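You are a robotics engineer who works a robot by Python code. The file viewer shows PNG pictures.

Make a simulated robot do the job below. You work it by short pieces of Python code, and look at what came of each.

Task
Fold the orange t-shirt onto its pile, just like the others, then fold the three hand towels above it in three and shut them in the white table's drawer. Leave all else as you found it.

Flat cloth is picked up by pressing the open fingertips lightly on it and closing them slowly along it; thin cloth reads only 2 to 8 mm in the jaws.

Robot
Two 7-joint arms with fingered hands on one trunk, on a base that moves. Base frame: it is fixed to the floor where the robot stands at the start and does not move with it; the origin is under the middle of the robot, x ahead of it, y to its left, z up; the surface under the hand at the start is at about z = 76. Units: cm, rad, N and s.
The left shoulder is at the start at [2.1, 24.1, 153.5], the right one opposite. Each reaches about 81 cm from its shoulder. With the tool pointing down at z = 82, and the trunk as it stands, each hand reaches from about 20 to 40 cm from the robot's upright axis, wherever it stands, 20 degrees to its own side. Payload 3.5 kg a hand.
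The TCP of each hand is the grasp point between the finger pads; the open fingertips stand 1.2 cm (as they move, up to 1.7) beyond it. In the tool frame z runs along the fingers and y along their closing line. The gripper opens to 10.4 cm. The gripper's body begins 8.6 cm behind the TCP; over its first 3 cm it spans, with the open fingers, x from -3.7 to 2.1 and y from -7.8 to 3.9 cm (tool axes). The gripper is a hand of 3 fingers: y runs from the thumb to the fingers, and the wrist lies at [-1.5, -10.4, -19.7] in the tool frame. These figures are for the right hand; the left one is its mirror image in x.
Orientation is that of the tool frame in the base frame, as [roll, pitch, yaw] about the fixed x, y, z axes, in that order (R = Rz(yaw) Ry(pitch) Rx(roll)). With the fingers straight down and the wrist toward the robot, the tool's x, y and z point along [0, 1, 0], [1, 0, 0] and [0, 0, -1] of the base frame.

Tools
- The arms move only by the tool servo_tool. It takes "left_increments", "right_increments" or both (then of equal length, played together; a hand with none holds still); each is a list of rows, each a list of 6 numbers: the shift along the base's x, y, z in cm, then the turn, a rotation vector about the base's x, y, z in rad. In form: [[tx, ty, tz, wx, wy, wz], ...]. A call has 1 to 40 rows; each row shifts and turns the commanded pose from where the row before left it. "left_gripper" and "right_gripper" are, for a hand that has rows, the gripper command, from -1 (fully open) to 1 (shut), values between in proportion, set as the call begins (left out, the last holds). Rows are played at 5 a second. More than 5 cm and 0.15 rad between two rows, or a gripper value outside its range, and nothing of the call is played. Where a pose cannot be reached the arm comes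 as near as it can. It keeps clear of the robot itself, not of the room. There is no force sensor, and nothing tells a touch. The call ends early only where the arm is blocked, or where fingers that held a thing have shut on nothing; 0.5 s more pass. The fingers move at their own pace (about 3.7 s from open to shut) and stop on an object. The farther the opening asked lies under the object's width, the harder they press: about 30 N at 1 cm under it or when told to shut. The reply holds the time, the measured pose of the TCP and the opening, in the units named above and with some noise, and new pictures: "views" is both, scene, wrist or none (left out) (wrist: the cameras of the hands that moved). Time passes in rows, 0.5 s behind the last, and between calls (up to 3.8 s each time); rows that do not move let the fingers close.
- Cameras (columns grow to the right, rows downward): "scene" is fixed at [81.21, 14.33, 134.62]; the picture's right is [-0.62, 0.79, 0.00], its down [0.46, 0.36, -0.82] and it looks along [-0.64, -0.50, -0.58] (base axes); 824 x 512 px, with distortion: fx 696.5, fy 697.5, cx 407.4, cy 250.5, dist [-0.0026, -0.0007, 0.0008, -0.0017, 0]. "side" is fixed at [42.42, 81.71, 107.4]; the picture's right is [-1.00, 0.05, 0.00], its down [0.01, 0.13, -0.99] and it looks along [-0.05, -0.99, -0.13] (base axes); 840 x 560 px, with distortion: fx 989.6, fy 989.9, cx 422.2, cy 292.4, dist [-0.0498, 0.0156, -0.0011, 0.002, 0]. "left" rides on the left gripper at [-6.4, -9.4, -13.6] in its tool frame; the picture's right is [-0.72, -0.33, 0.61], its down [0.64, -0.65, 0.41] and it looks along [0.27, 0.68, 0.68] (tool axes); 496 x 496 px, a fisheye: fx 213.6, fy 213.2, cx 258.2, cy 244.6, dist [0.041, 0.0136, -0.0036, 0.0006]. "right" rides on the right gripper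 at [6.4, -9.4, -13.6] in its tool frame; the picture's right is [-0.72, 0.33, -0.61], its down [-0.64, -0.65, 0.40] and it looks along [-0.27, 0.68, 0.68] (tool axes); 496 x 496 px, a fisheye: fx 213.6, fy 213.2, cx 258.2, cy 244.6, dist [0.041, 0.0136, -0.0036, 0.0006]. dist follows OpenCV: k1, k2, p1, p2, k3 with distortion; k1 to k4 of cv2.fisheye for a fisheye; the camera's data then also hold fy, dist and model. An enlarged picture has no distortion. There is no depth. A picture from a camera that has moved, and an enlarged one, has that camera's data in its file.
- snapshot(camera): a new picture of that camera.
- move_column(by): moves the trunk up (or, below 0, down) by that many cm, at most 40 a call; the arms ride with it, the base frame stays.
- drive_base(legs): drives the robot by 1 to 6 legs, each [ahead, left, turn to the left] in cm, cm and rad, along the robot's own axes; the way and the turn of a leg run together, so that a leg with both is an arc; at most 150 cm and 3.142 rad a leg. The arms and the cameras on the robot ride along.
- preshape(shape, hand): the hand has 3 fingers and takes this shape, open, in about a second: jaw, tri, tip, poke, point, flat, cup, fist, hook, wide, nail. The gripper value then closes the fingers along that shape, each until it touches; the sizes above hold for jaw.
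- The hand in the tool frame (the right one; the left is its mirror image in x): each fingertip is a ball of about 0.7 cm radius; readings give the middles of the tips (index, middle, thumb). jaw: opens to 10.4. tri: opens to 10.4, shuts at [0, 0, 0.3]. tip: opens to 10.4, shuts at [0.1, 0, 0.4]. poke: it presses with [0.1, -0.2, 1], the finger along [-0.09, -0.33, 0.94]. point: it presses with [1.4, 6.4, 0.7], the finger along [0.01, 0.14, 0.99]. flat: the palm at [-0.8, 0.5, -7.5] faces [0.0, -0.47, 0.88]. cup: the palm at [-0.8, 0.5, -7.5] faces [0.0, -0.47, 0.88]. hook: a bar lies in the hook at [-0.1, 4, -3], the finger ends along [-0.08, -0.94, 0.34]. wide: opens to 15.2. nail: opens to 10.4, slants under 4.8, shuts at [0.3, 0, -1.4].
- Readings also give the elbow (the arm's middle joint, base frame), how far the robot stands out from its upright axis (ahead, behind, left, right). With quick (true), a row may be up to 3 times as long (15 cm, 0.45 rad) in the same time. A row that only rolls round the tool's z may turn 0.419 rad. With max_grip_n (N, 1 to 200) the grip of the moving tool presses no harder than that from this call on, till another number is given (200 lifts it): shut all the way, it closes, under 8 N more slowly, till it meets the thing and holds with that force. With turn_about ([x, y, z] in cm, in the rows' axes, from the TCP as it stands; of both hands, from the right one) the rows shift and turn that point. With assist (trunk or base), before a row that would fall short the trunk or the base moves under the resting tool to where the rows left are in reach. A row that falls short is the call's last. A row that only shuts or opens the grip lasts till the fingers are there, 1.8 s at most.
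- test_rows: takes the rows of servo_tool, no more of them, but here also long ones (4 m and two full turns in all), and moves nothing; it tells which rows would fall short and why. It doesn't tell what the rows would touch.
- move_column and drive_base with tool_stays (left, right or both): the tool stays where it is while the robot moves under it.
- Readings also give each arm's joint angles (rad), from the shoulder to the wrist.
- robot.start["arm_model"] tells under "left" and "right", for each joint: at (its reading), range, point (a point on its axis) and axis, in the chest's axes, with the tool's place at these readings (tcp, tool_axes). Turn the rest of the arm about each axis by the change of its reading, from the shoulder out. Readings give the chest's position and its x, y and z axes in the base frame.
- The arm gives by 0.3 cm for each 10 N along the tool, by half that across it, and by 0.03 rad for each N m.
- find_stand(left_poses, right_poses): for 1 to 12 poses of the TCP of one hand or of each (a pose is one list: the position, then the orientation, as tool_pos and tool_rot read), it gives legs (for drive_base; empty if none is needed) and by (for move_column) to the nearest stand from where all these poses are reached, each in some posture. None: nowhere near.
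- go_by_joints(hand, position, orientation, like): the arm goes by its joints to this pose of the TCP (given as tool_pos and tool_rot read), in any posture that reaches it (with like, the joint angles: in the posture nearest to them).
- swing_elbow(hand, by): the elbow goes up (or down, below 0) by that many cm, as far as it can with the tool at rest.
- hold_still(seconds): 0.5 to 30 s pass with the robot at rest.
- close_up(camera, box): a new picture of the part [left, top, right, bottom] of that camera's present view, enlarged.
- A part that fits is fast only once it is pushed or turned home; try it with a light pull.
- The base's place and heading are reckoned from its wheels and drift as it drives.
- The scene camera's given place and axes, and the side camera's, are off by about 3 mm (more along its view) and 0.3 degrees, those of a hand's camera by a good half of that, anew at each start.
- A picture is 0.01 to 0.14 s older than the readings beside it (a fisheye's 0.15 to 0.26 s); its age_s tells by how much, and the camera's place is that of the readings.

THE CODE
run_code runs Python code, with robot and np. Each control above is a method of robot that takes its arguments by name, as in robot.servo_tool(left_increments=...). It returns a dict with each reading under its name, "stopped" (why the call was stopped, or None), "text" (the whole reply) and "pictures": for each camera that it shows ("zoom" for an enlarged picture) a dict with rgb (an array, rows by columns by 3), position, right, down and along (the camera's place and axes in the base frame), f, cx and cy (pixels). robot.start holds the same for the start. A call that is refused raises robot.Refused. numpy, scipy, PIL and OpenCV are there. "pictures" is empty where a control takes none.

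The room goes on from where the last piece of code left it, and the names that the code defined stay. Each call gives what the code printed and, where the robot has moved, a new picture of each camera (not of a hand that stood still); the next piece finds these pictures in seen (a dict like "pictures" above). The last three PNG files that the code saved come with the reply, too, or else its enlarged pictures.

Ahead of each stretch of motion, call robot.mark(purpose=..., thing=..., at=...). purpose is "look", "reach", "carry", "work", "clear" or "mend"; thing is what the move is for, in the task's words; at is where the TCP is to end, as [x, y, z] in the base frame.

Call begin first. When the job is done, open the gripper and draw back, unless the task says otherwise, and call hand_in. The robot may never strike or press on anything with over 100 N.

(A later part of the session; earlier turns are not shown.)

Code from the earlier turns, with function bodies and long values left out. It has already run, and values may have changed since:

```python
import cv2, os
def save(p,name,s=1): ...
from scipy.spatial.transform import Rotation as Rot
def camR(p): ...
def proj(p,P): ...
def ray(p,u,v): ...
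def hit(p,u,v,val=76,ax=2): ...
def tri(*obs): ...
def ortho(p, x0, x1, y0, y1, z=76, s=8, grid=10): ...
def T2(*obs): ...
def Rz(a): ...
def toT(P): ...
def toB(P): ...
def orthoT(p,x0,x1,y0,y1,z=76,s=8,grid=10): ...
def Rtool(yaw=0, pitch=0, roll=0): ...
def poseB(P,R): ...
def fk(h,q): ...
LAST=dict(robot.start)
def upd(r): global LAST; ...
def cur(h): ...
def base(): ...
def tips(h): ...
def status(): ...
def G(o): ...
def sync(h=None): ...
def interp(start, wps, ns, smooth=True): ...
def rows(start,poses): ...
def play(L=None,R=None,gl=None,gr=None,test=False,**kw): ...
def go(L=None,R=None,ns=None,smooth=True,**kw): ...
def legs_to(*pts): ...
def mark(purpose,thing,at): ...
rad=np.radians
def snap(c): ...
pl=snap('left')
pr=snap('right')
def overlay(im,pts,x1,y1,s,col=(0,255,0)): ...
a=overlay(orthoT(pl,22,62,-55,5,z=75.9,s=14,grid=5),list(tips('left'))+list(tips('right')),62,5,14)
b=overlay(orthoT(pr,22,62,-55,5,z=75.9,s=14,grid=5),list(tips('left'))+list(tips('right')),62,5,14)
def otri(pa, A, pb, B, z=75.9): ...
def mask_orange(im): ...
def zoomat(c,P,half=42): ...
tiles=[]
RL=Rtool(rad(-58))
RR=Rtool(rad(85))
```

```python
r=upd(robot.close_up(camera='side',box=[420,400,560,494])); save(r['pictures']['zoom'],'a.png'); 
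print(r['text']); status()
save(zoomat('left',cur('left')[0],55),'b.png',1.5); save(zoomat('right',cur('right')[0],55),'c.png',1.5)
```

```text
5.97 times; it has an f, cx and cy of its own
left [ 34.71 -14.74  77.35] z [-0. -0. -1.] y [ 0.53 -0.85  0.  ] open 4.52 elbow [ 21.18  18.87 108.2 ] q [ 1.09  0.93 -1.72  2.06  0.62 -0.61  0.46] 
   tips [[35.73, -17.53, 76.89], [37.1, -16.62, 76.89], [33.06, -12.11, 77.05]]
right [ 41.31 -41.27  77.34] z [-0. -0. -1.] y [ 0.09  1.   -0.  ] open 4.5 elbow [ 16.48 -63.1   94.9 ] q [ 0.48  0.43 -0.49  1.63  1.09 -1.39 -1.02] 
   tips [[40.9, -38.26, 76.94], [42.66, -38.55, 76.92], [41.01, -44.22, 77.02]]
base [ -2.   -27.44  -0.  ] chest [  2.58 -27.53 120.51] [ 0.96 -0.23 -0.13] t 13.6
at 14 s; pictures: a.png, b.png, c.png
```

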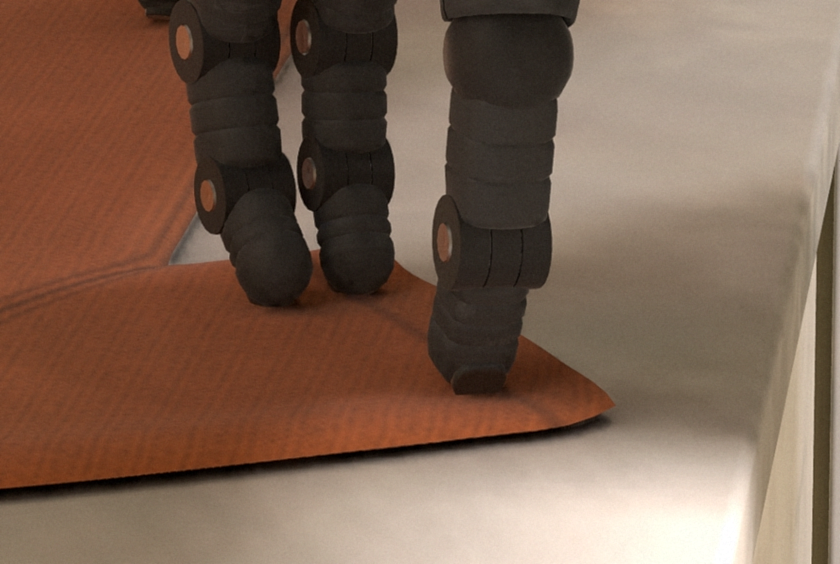

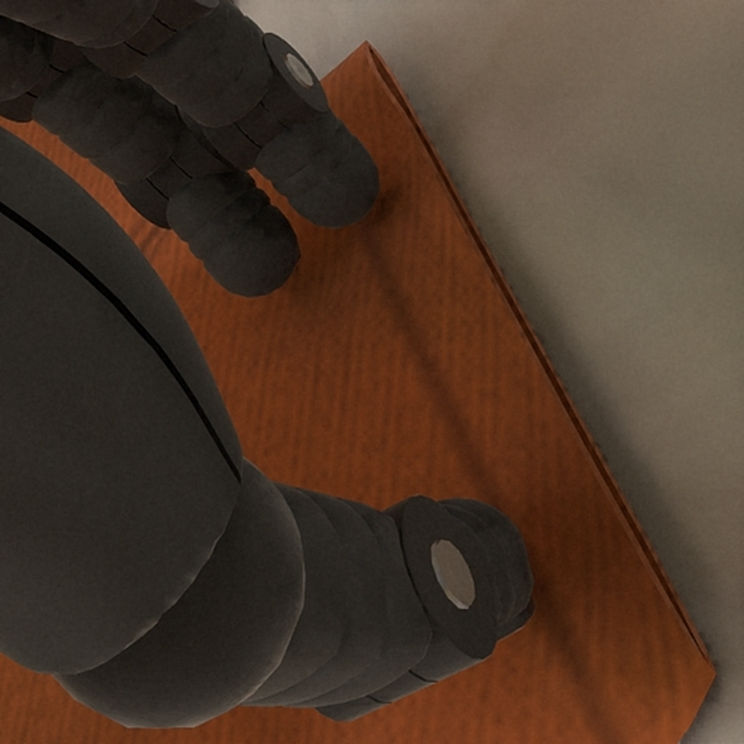

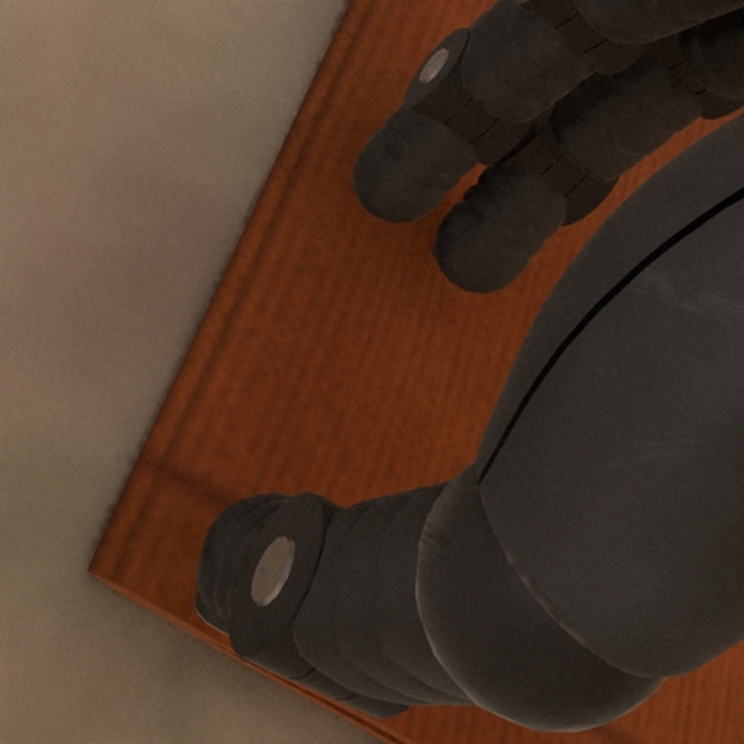

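```python
r=go([((34.7,-14.65,76.7),RL)],[((41.3,-41.3,76.7),RR)],[2]); status()
r=robot.close_up(camera='side',box=[420,400,560,494]); save(r['pictures']['zoom'],'a.png')
```

```text
left [ 34.71 -14.78  77.37] z [ 0. -0. -1.] y [ 0.53 -0.85  0.01] open 4.28 elbow [ 21.18  18.87 108.2 ] q [ 1.09  0.92 -1.72  2.06  0.62 -0.61  0.46] 
   tips [[35.72, -17.46, 76.98], [37.1, -16.65, 76.93], [33.05, -12.21, 76.89]]
right [ 41.3  -41.16  77.34] z [ 0.  0. -1.] y [0.09 1.   0.  ] open 4.34 elbow [ 16.46 -63.    94.8 ] q [ 0.48  0.43 -0.49  1.63  1.09 -1.39 -1.02] 
   tips [[40.95, -38.32, 76.87], [42.65, -38.43, 76.94], [41.03, -44.27, 76.91]]
base [ -2.   -27.44  -0.  ] chest [  2.43 -27.53 120.53] [ 0.96 -0.23 -0.13] t 14.5
at 15 s; pictures: scene, side, a.png
```

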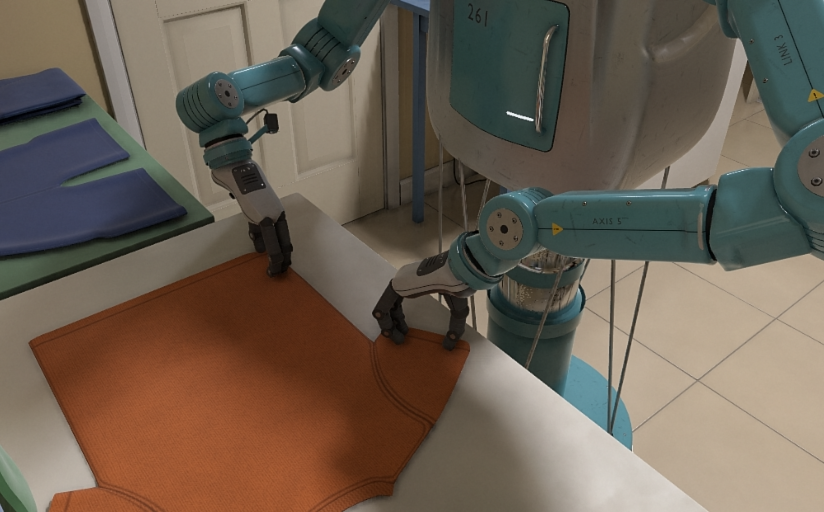

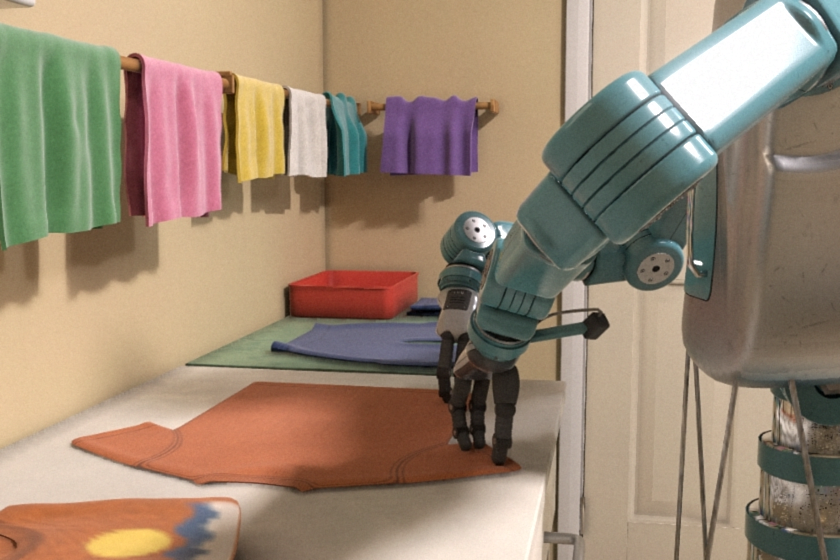

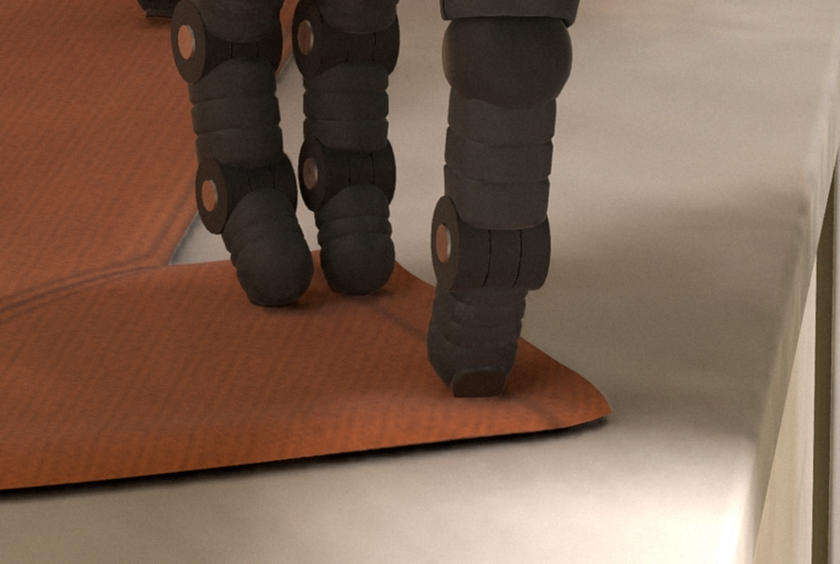

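```python
pL=np.array([34.7,-14.65,77.1])+RL[:,1]*1.9; pR=np.array([41.3,-41.3,77.1])+RR[:,1]*1.9
L=[(np.array([34.7,-14.65,77.1])+RL[:,1]*1.9*min(1,(i+1)/7),RL) for i in range(10)]
Rr=[(np.array([41.3,-41.3,77.1])+RR[:,1]*1.9*min(1,(i+1)/7),RR) for i in range(10)]
r=play(L,Rr,gl=1,gr=1); status()
r=robot.close_up(camera='side',box=[400,400,560,507]); save(r['pictures']['zoom'],'a.png')
save(zoomat('left',cur('left')[0],55),'b.png',1.5); save(zoomat('right',cur('right')[0],55),'c.png',1.5)
```

```text
left [ 35.75 -16.39  77.38] z [-0.  0. -1.] y [ 0.53 -0.85 -0.  ] open 0.0 elbow [ 22.43  17.52 107.6 ] q [ 1.1   0.86 -1.71  2.02  0.64 -0.64  0.47] 
   tips [[35.56, -16.9, 76.98], [36.74, -16.18, 76.93], [35.25, -15.39, 76.94]]
right [ 41.45 -39.22  77.4 ] z [ 0. -0. -1.] y [ 0.09  1.   -0.  ] open 0.0 elbow [ 17.03 -61.94  94.6 ] q [ 0.49  0.39 -0.52  1.62  1.05 -1.38 -0.98] 
   tips [[40.92, -38.95, 77.02], [42.46, -38.93, 77.02], [41.44, -40.37, 77.01]]
base [ -2.   -27.44  -0.  ] chest [  2.53 -27.52 120.5 ] [ 0.96 -0.23 -0.13] t 18.6
at 20 s; pictures: scene, right, left, side, a.png, b.png, c.png
```

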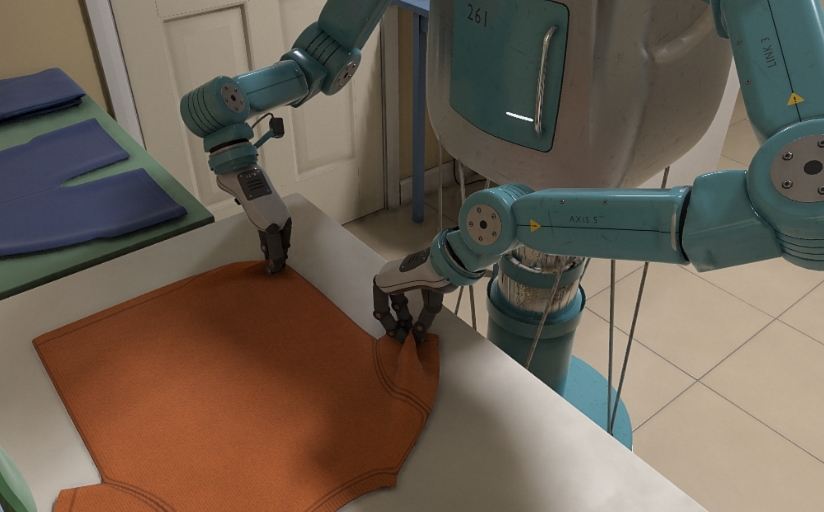

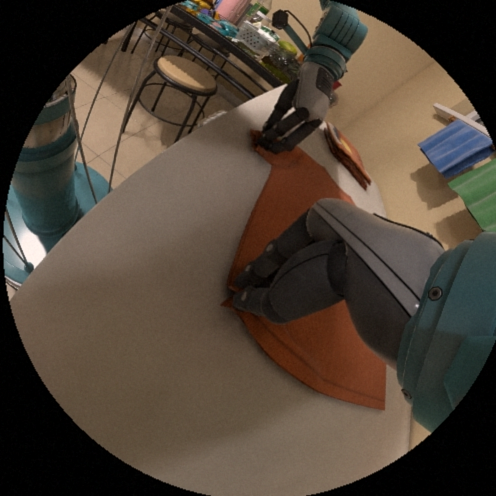

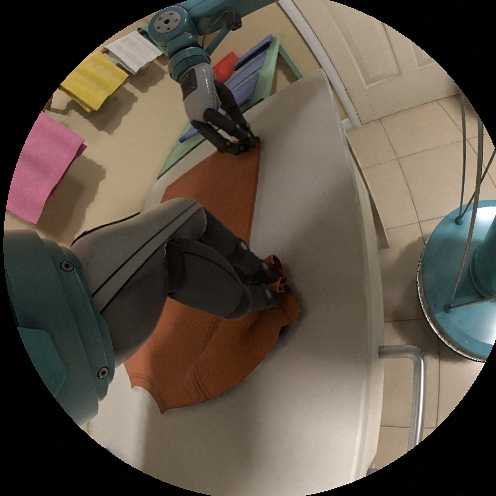

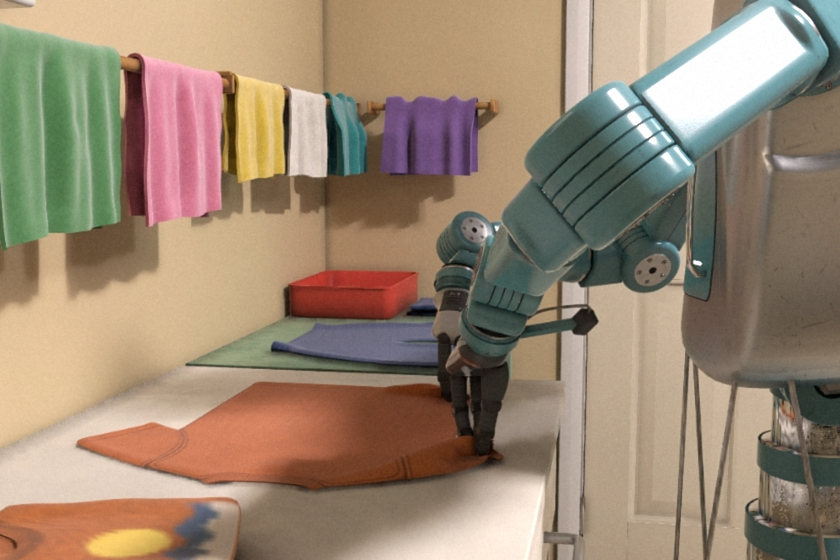

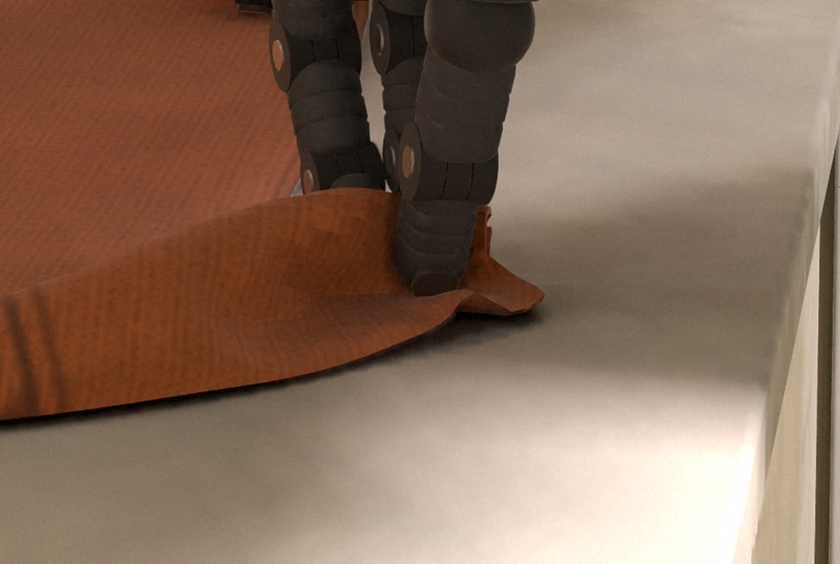

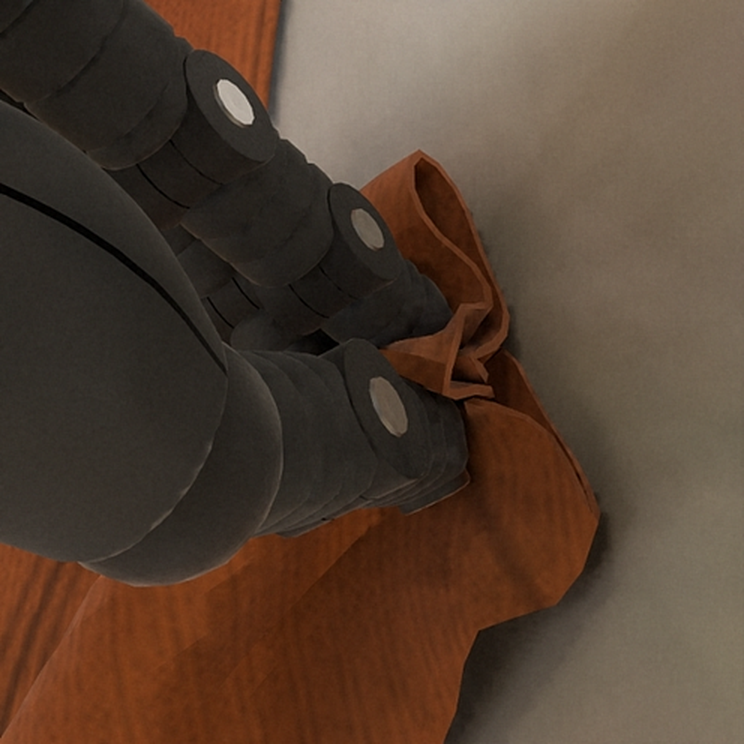

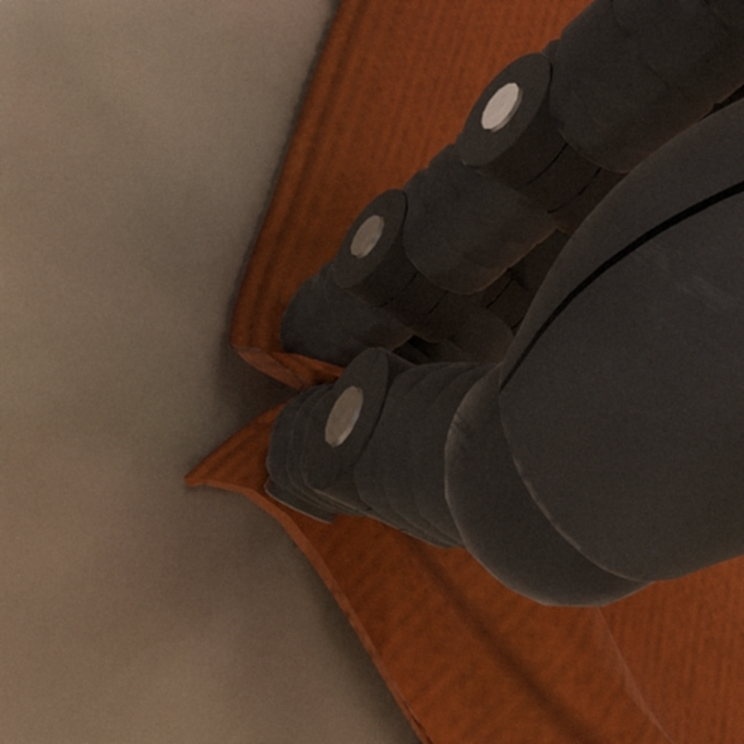

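```python
mark('work','orange t-shirt',(58,-15.5,78))
Lw=[((37,-16.2,81.5),RL),((44.5,-15.5,86),Rtool(rad(-75),0,rad(0)))]
Rw=[((41.9,-39.6,79.3),RR),((45.5,-40.0,81.3),Rtool(rad(90),0,rad(5)))]
r=go(Lw,Rw,[4,5]); status()
save(orthoT(snap('scene'),20,85,-60,10,z=76.2,s=14,grid=5),'a.png')
```

```text
left [ 44.52 -15.54  85.97] z [-0. -0. -1.] y [ 0.26 -0.97  0.  ] open 0.0 elbow [ 27.12  15.97 114.6 ] q [ 1.47  0.79 -1.75  1.76  1.63 -0.66 -0.46] 
   tips [[44.04, -15.99, 85.54], [45.37, -15.59, 85.56], [44.2, -14.46, 85.57]]
right [ 45.45 -39.9   81.26] z [-0.09  0.   -1.  ] y [0. 1. 0.] open 0.0 elbow [ 22.82 -60.34  97.7 ] q [ 0.72  0.34 -0.53  1.38  1.18 -1.55 -1.06] 
   tips [[44.79, -39.66, 80.86], [46.39, -39.53, 80.79], [45.47, -41.08, 80.89]]
base [ -2.   -27.44  -0.  ] chest [  2.59 -27.53 120.56] [ 0.96 -0.23 -0.13] t 21.9
at 23 s; pictures: scene, right, left, side, a.png
```

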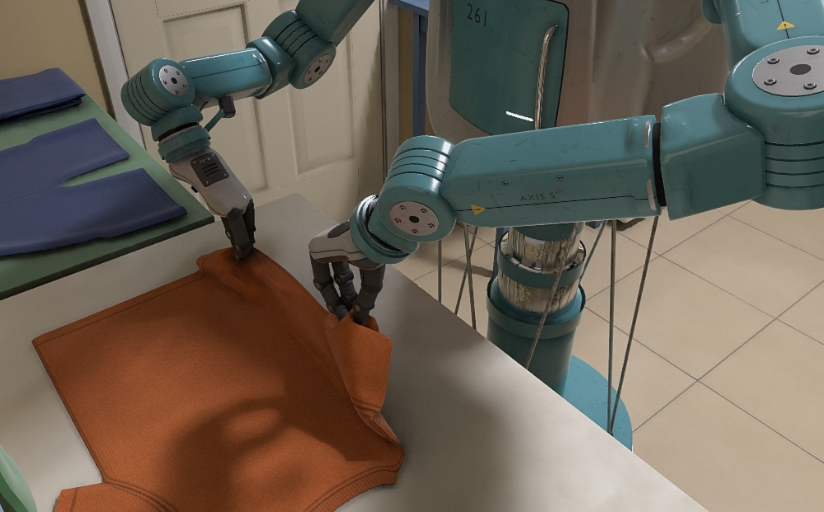

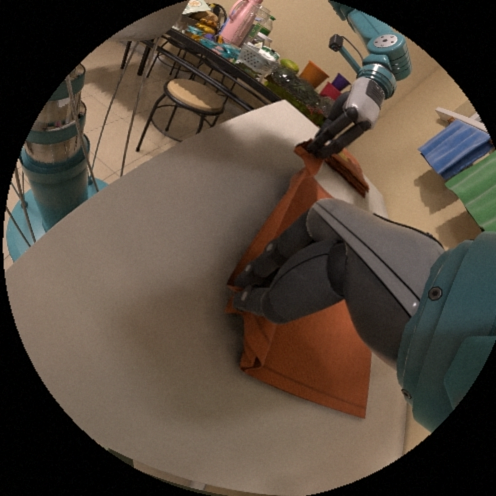

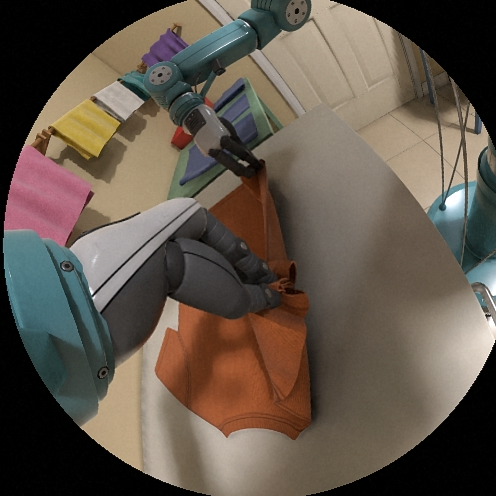

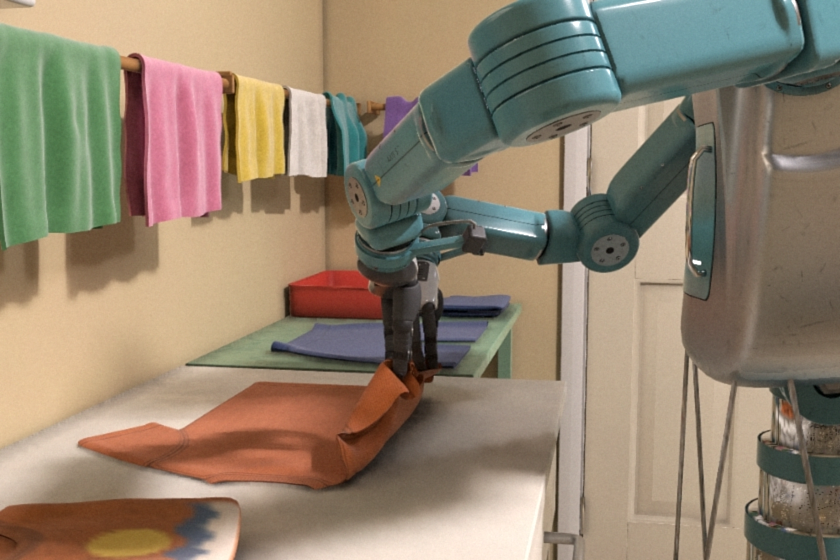

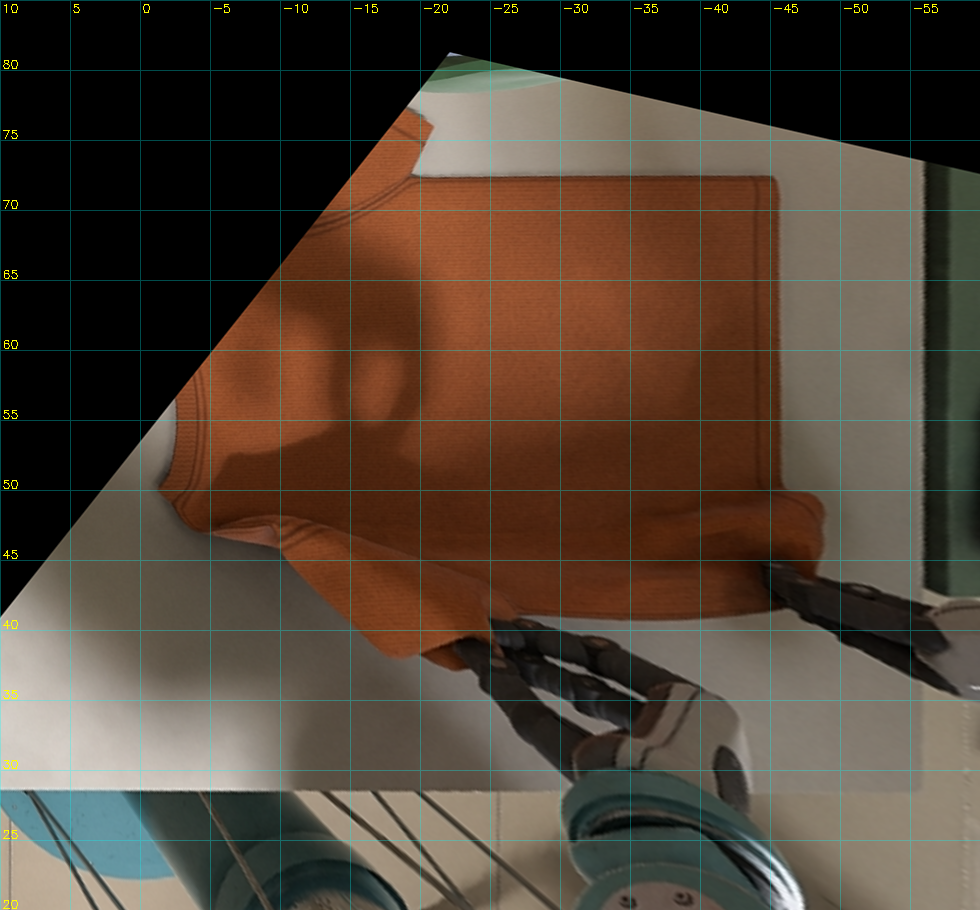

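```python
def hitT(p,u,v,val,ax):
    d=toT(ray(p,u,v));o=toT(p['position']); return o+d*(val-o[ax])/d[ax]
ps=snap('side')
for u,v in [(682,320),(694,100),(683,400),(680,490),(677,555),(700,372)]:
    print((u,v),[hitT(ps,u,v,vv,1) for vv in (-15,-27,-40)])
```

```text
(682, 320) [array([ 13.99, -15.  ,  91.67]), array([ 13.04, -27.  ,  89.86]), array([ 12.02, -40.  ,  87.9 ])]
(694, 100) [array([ 13.5 , -15.  , 114.12]), array([ 12.5 , -27.  , 114.89]), array([ 11.42, -40.  , 115.72])]
(683, 400) [array([ 13.59, -15.  ,  83.21]), array([ 12.61, -27.  ,  80.42]), array([ 11.54, -40.  ,  77.41])]
(680, 490) [array([ 13.55, -15.  ,  73.43]), array([ 12.56, -27.  ,  69.52]), array([ 11.49, -40.  ,  65.29])]
(677, 555) [array([ 13.6 , -15.  ,  66.18]), array([ 12.61, -27.  ,  61.44]), array([ 11.55, -40.  ,  56.3 ])]
(700, 372) [array([ 11.98, -15.  ,  86.25]), array([ 10.8 , -27.  ,  83.82]), array([  9.53, -40.  ,  81.19])]
at 23 s; pictures: none, as the robot has not moved
```

```python
r=upd(robot.drive_base(legs=[[10.5,0,0]],tool_stays='both')); status()
if not r['stopped']:
    r=upd(robot.move_column(by=-11,tool_stays='both')); status(); print(LAST['chest axes'])
sync()
```

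```text
left [ 44.42 -15.55  85.87] z [-0. -0. -1.] y [ 0.26 -0.97  0.  ] open 0.0 elbow [ 33.63  19.7  114.5 ] q [ 1.44  0.97 -1.83  2.19  1.17 -0.64 -0.01] 
   tips [[43.94, -16.0, 85.44], [45.27, -15.6, 85.46], [44.1, -14.48, 85.47]]
right [ 45.34 -39.98  81.27] z [-0.09  0.   -1.  ] y [0. 1. 0.] open 0.0 elbow [ 25.01 -64.34  94.7 ] q [ 0.41  0.48 -0.48  1.88  1.15 -1.55 -0.87] 
   tips [[44.68, -39.74, 80.87], [46.28, -39.61, 80.8], [45.35, -41.16, 80.91]]
base [  8.65 -27.64  -0.01] chest [ 12.95 -27.53 120.47] [ 0.96 -0.23 -0.13] t 26.4
left [ 44.42 -15.54  85.91] z [ 0. -0. -1.] y [ 0.26 -0.97  0.  ] open 0.0 elbow [ 35.4   21.76 107.7 ] q [ 1.74  1.08 -1.65  2.47  1.38 -0.87  0.11] 
   tips [[43.94, -15.99, 85.48], [45.27, -15.59, 85.5], [44.1, -14.47, 85.51]]
right [ 45.33 -39.96  81.35] z [-0.09  0.   -1.  ] y [0. 1. 0.] open 0.0 elbow [ 30.87 -65.19  84.9 ] q [ 0.61  0.5  -0.38  2.22  1.3  -1.78 -0.53] 
   tips [[44.67, -39.72, 80.95], [46.27, -39.59, 80.88], [45.35, -41.14, 80.99]]
base [  8.66 -27.64  -0.01] chest [ 16.74 -27.53 109.5 ] [ 0.94 -0.23 -0.23] t 28.8
[[0.945, -0.2295, -0.233], [0.236, 0.9717, 0.0], [0.2264, -0.055, 0.9725]]
at 29 s; pictures: scene, side
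```

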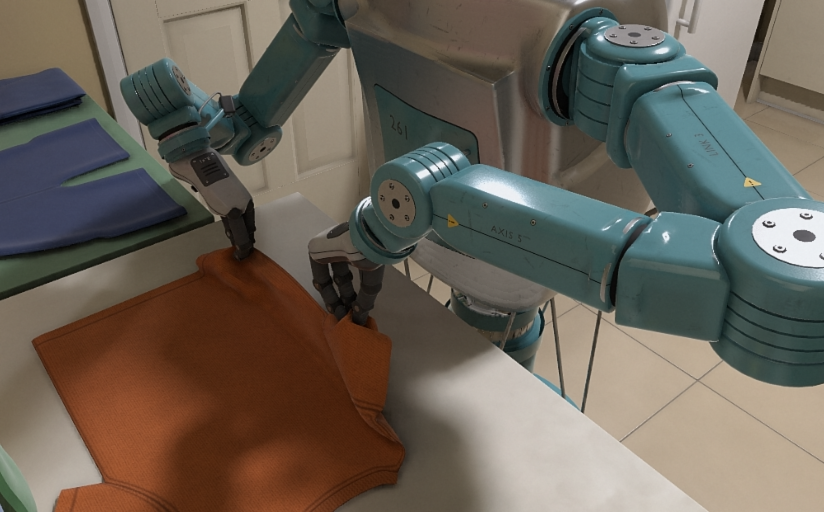

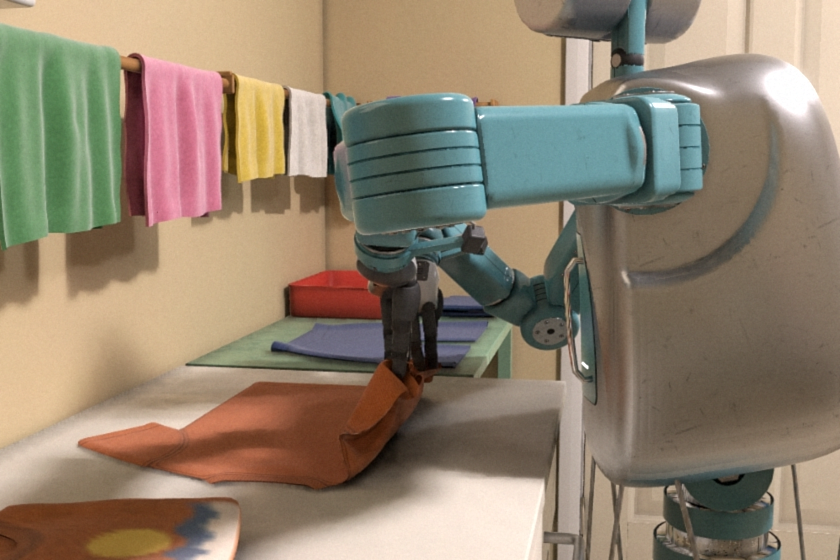

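```python
def Ry(a): return Rot.from_euler('y',a).as_matrix()
def Rx(a): return Rot.from_euler('x',a).as_matrix()
print((Ry(rad(50))@Rtool(rad(-90)))[:,2])
Lw=[((52,-15.7,84.5),Ry(rad(28))@Rtool(rad(-90))),((57.3,-16,78.8),Ry(rad(52))@Rtool(rad(-100)))]
Rw=[((48.8,-40,80.6),Ry(rad(35))@Rtool(rad(90))),((51.3,-39.8,78.6),Ry(rad(60))@Rtool(rad(90)))]
o=go(Lw,Rw,[6,6],test=True)
```

```text
[-0.77  0.   -0.64]
left hand would fall short: row 12 (row 12: the arm is stretched; short by 1.0 cm and 0.052 rad; the last pose is in reach with the trunk moved by -10.0 cm; with assist the robot looks for a place from which the rows are in reach)
left fingertips at the last pose, as now bent (base frame): [[51.3, -29.0, 79.0], [52.0, -29.4, 77.9], [52.1, -27.8, 78.4]]
right fingertips at the last pose, as now bent (base frame): [[40.0, -50.4, 78.8], [40.9, -50.4, 77.4], [40.0, -51.8, 78.3]]
at 29 s; pictures: scene, side
```

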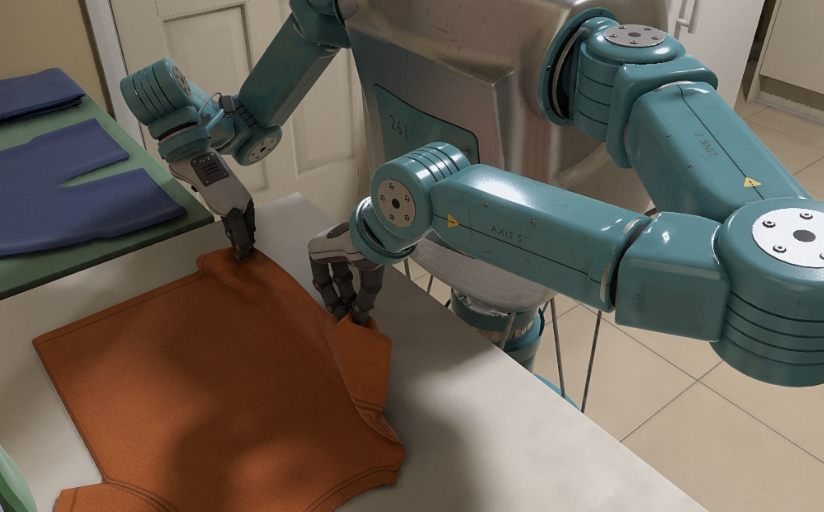

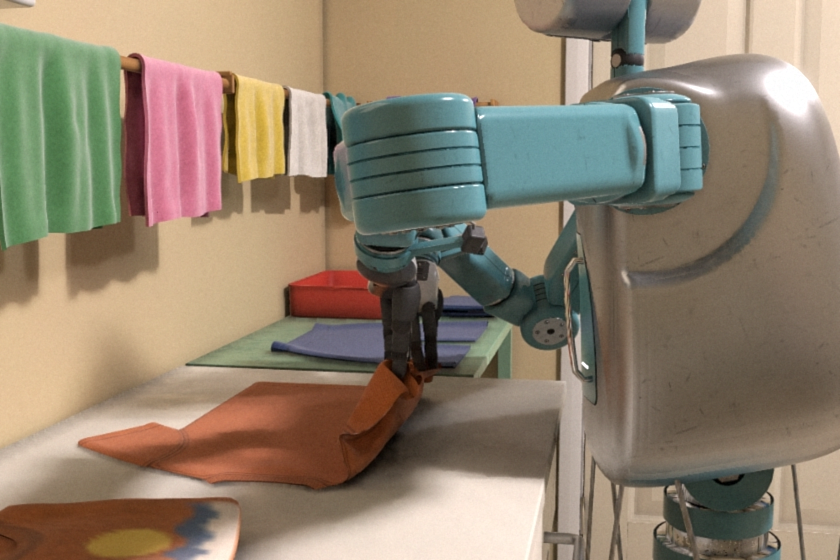

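```python
Lw=[((52,-15.7,84.5),Ry(rad(24))@Rtool(rad(-88))),((57.3,-16,78.8),Ry(rad(42))@Rtool(rad(-95)))]
r=go(Lw,Rw,[6,6]); status()
r=robot.close_up(camera='side',box=[150,340,450,540]); save(r['pictures']['zoom'],'a.png')
r=robot.close_up(camera='scene',box=[80,230,480,490]); save(r['pictures']['zoom'],'b.png')
```

```text
left [ 57.3  -16.    78.75] z [-0.67  0.   -0.74] y [-0.07 -1.    0.06] open 0.0 elbow [ 46.91   2.93 100.  ] q [ 1.49  0.31 -1.57  0.73  2.35 -1.67 -1.06] 
   tips [[56.56, -16.25, 78.83], [57.62, -16.27, 77.95], [57.02, -14.98, 78.46]]
right [ 51.34 -39.84  78.56] z [-0.86  0.   -0.5 ] y [ 0.  1. -0.] open 0.0 elbow [ 43.03 -58.88  92.7 ] q [ 1.16  0.32 -0.95  0.87  1.94 -1.92 -0.65] 
   tips [[50.63, -39.59, 78.86], [51.5, -39.47, 77.52], [51.05, -41.02, 78.34]]
base [  8.66 -27.64  -0.01] chest [ 16.76 -27.54 109.52] [ 0.94 -0.23 -0.23] t 31.8
at 32 s; pictures: scene, right, left, side, a.png, b.png
```

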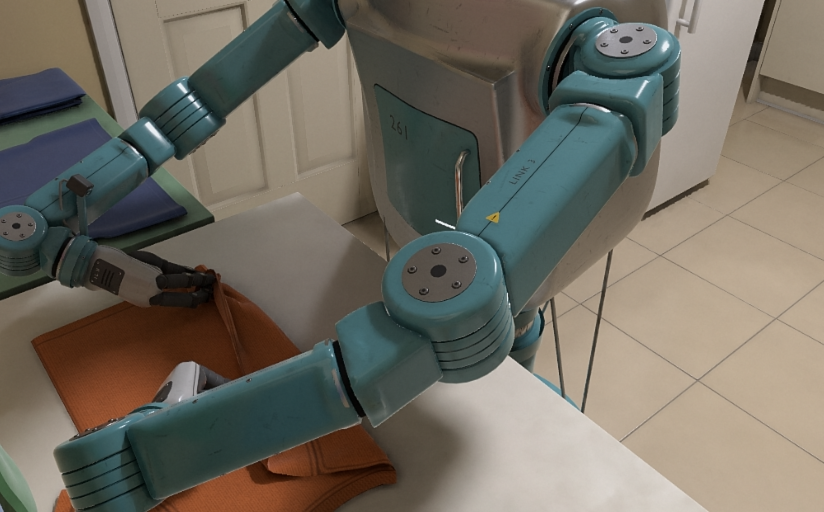

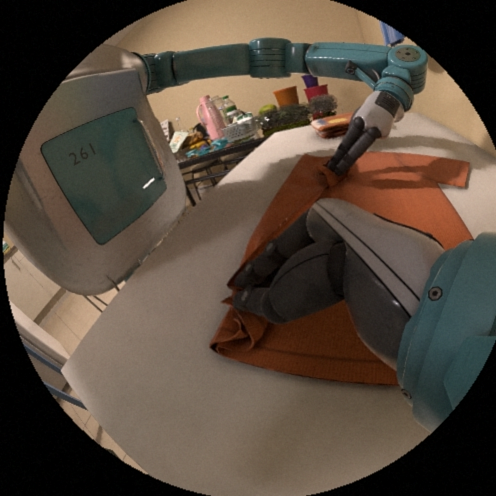

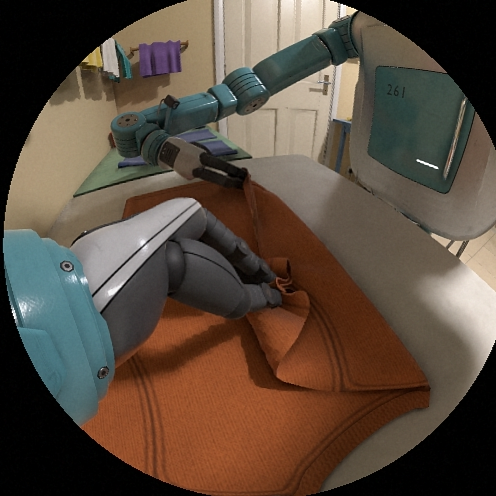

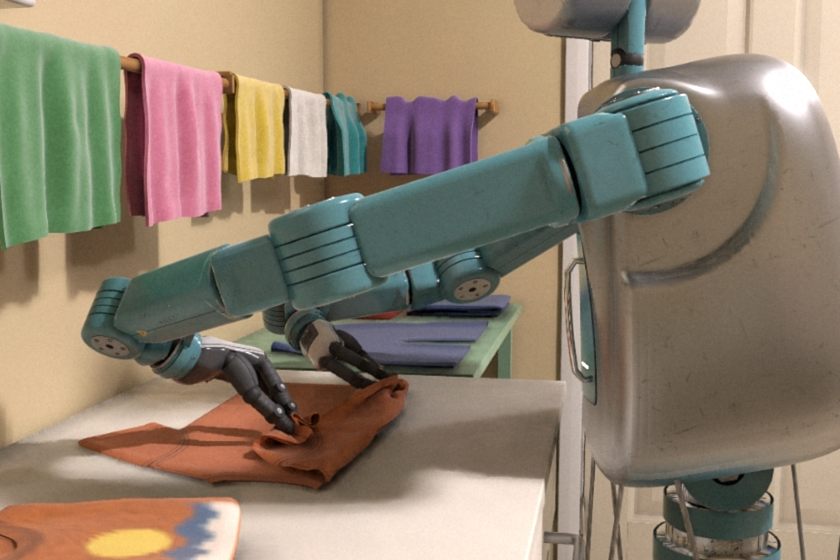

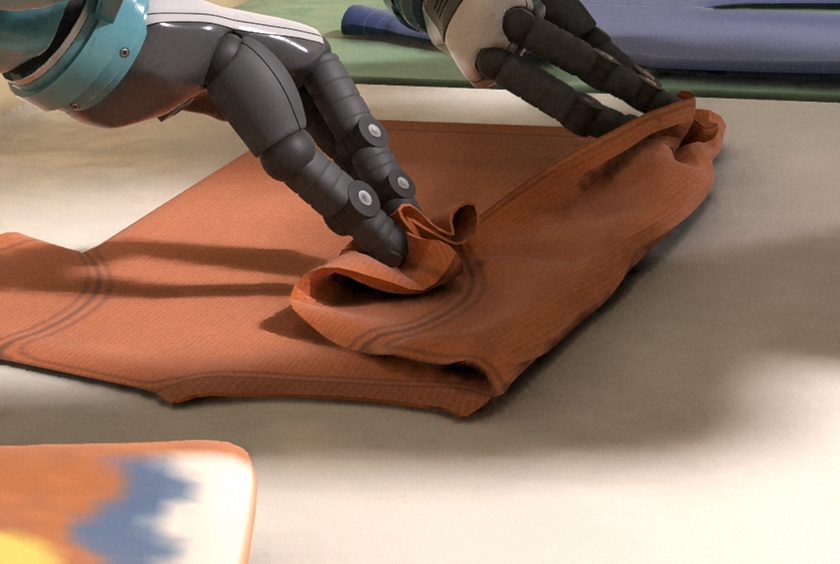

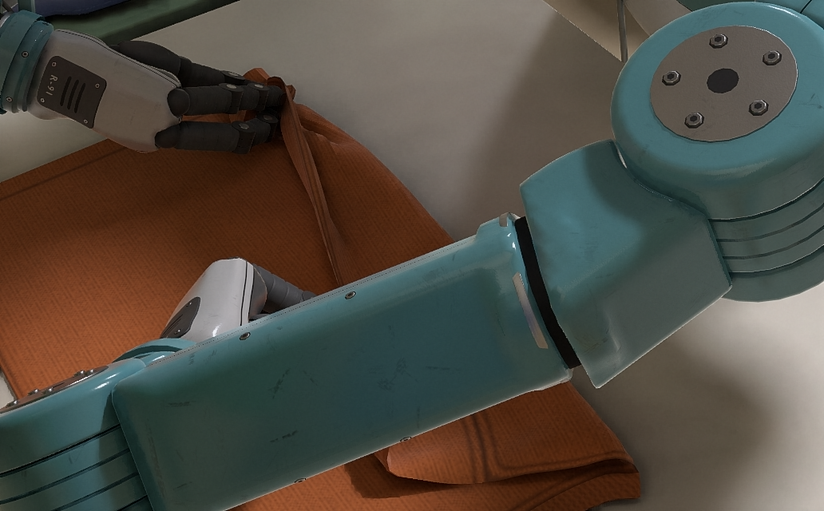

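```python
pl=snap('left');pr=snap('right');ps=snap('scene')
save(overlay(orthoT(pl,36,76,-52,5,z=76.7,s=16,grid=5),list(tips('left'))+list(tips('right')),76,5,16),'a.png')
save(overlay(orthoT(ps,36,76,-52,5,z=76.7,s=16,grid=5),list(tips('left'))+list(tips('right')),76,5,16),'b.png')
save(zoomat('right',cur('right')[0]+[-1,-2,-1],70),'c.png',1.7)
```

```text
at 32 s; pictures: a.png, b.png, c.png
```

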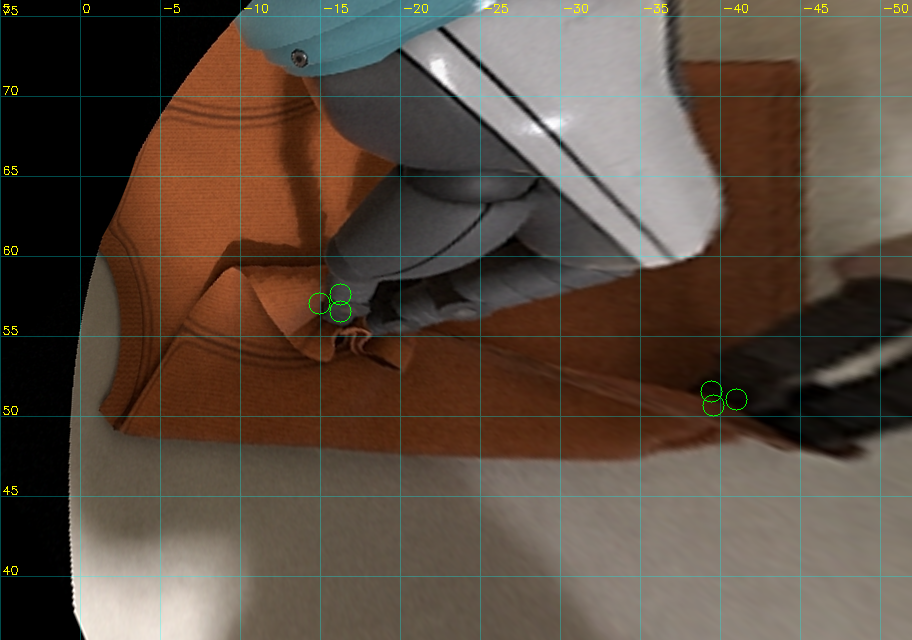

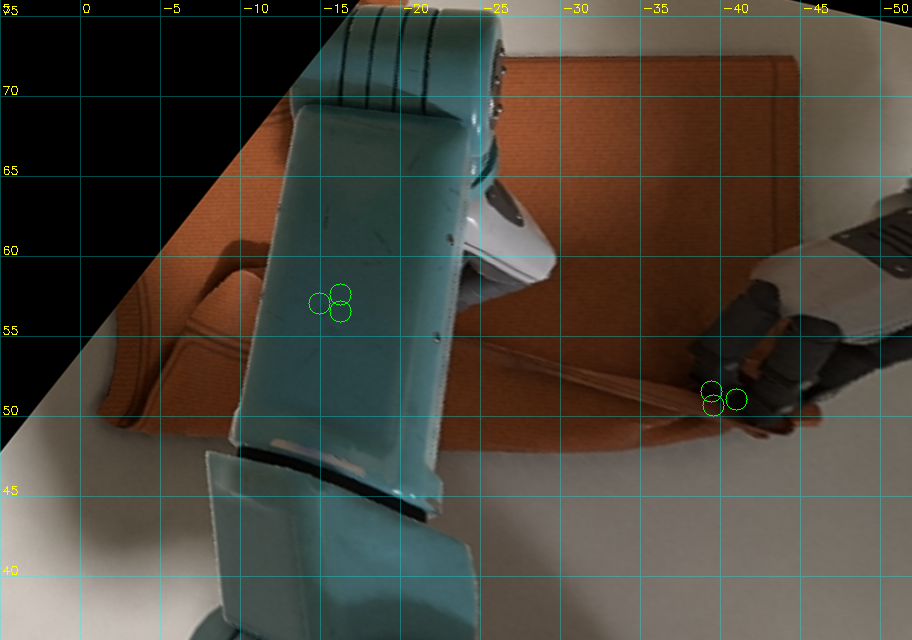

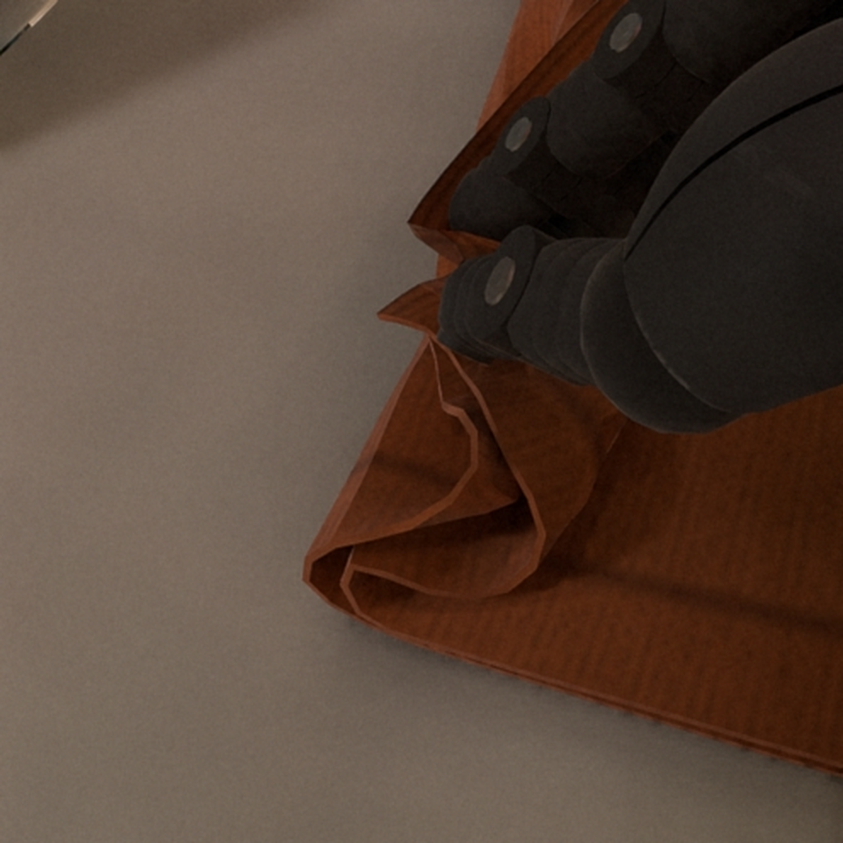

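```python
mark('clear','orange t-shirt',(62,-14,86))
Lw=[((57.5,-14.8,78.8),None),((60.5,-14,80.0),Ry(rad(30))@Rtool(rad(-90))),((63,-14,86),Rtool(rad(-60)))]
Rw=[((51.6,-41.3,78.6),None),((54.5,-42,79.6),Ry(rad(45))@Rtool(rad(90))),((59,-42,86),Ry(rad(5))@Rtool(rad(60)))]
r=go(Lw,Rw,[8,4,7],gl=G(4.0),gr=G(4.0)); status()
pl=snap('left');pr=snap('right');ps=snap('scene')
save(orthoT(pl,36,86,-52,5,z=76.7,s=14,grid=5),'a.png')
save(orthoT(pr,36,86,-52,5,z=76.7,s=14,grid=5),'b.png')
r=robot.close_up(camera='side',box=[150,340,450,540]); save(r['pictures']['zoom'],'c.png')
```

```text
left [ 63.04 -14.02  85.93] z [ 0. -0. -1.] y [ 0.5  -0.87  0.  ] open 4.1 elbow [ 41.17  16.98 109.5 ] q [ 1.85  0.84 -1.74  1.81  1.63 -0.79 -0.1 ] 
   tips [[63.85, -16.6, 85.52], [65.36, -15.82, 85.6], [61.67, -11.61, 85.65]]
right [ 59.07 -42.05  85.95] z [-0.09  0.   -1.  ] y [ 0.5   0.87 -0.04] open 3.73 elbow [ 38.65 -71.45  97.8 ] q [ 1.22  0.79 -0.9   1.91  1.38 -1.31 -0.09] 
   tips [[59.82, -39.54, 85.48], [61.33, -40.33, 85.29], [57.66, -44.56, 85.8]]
base [  8.66 -27.64  -0.01] chest [ 16.85 -27.55 109.39] [ 0.94 -0.23 -0.23] t 36.2
at 36 s; pictures: scene, right, left, side, a.png, b.png, c.png
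```

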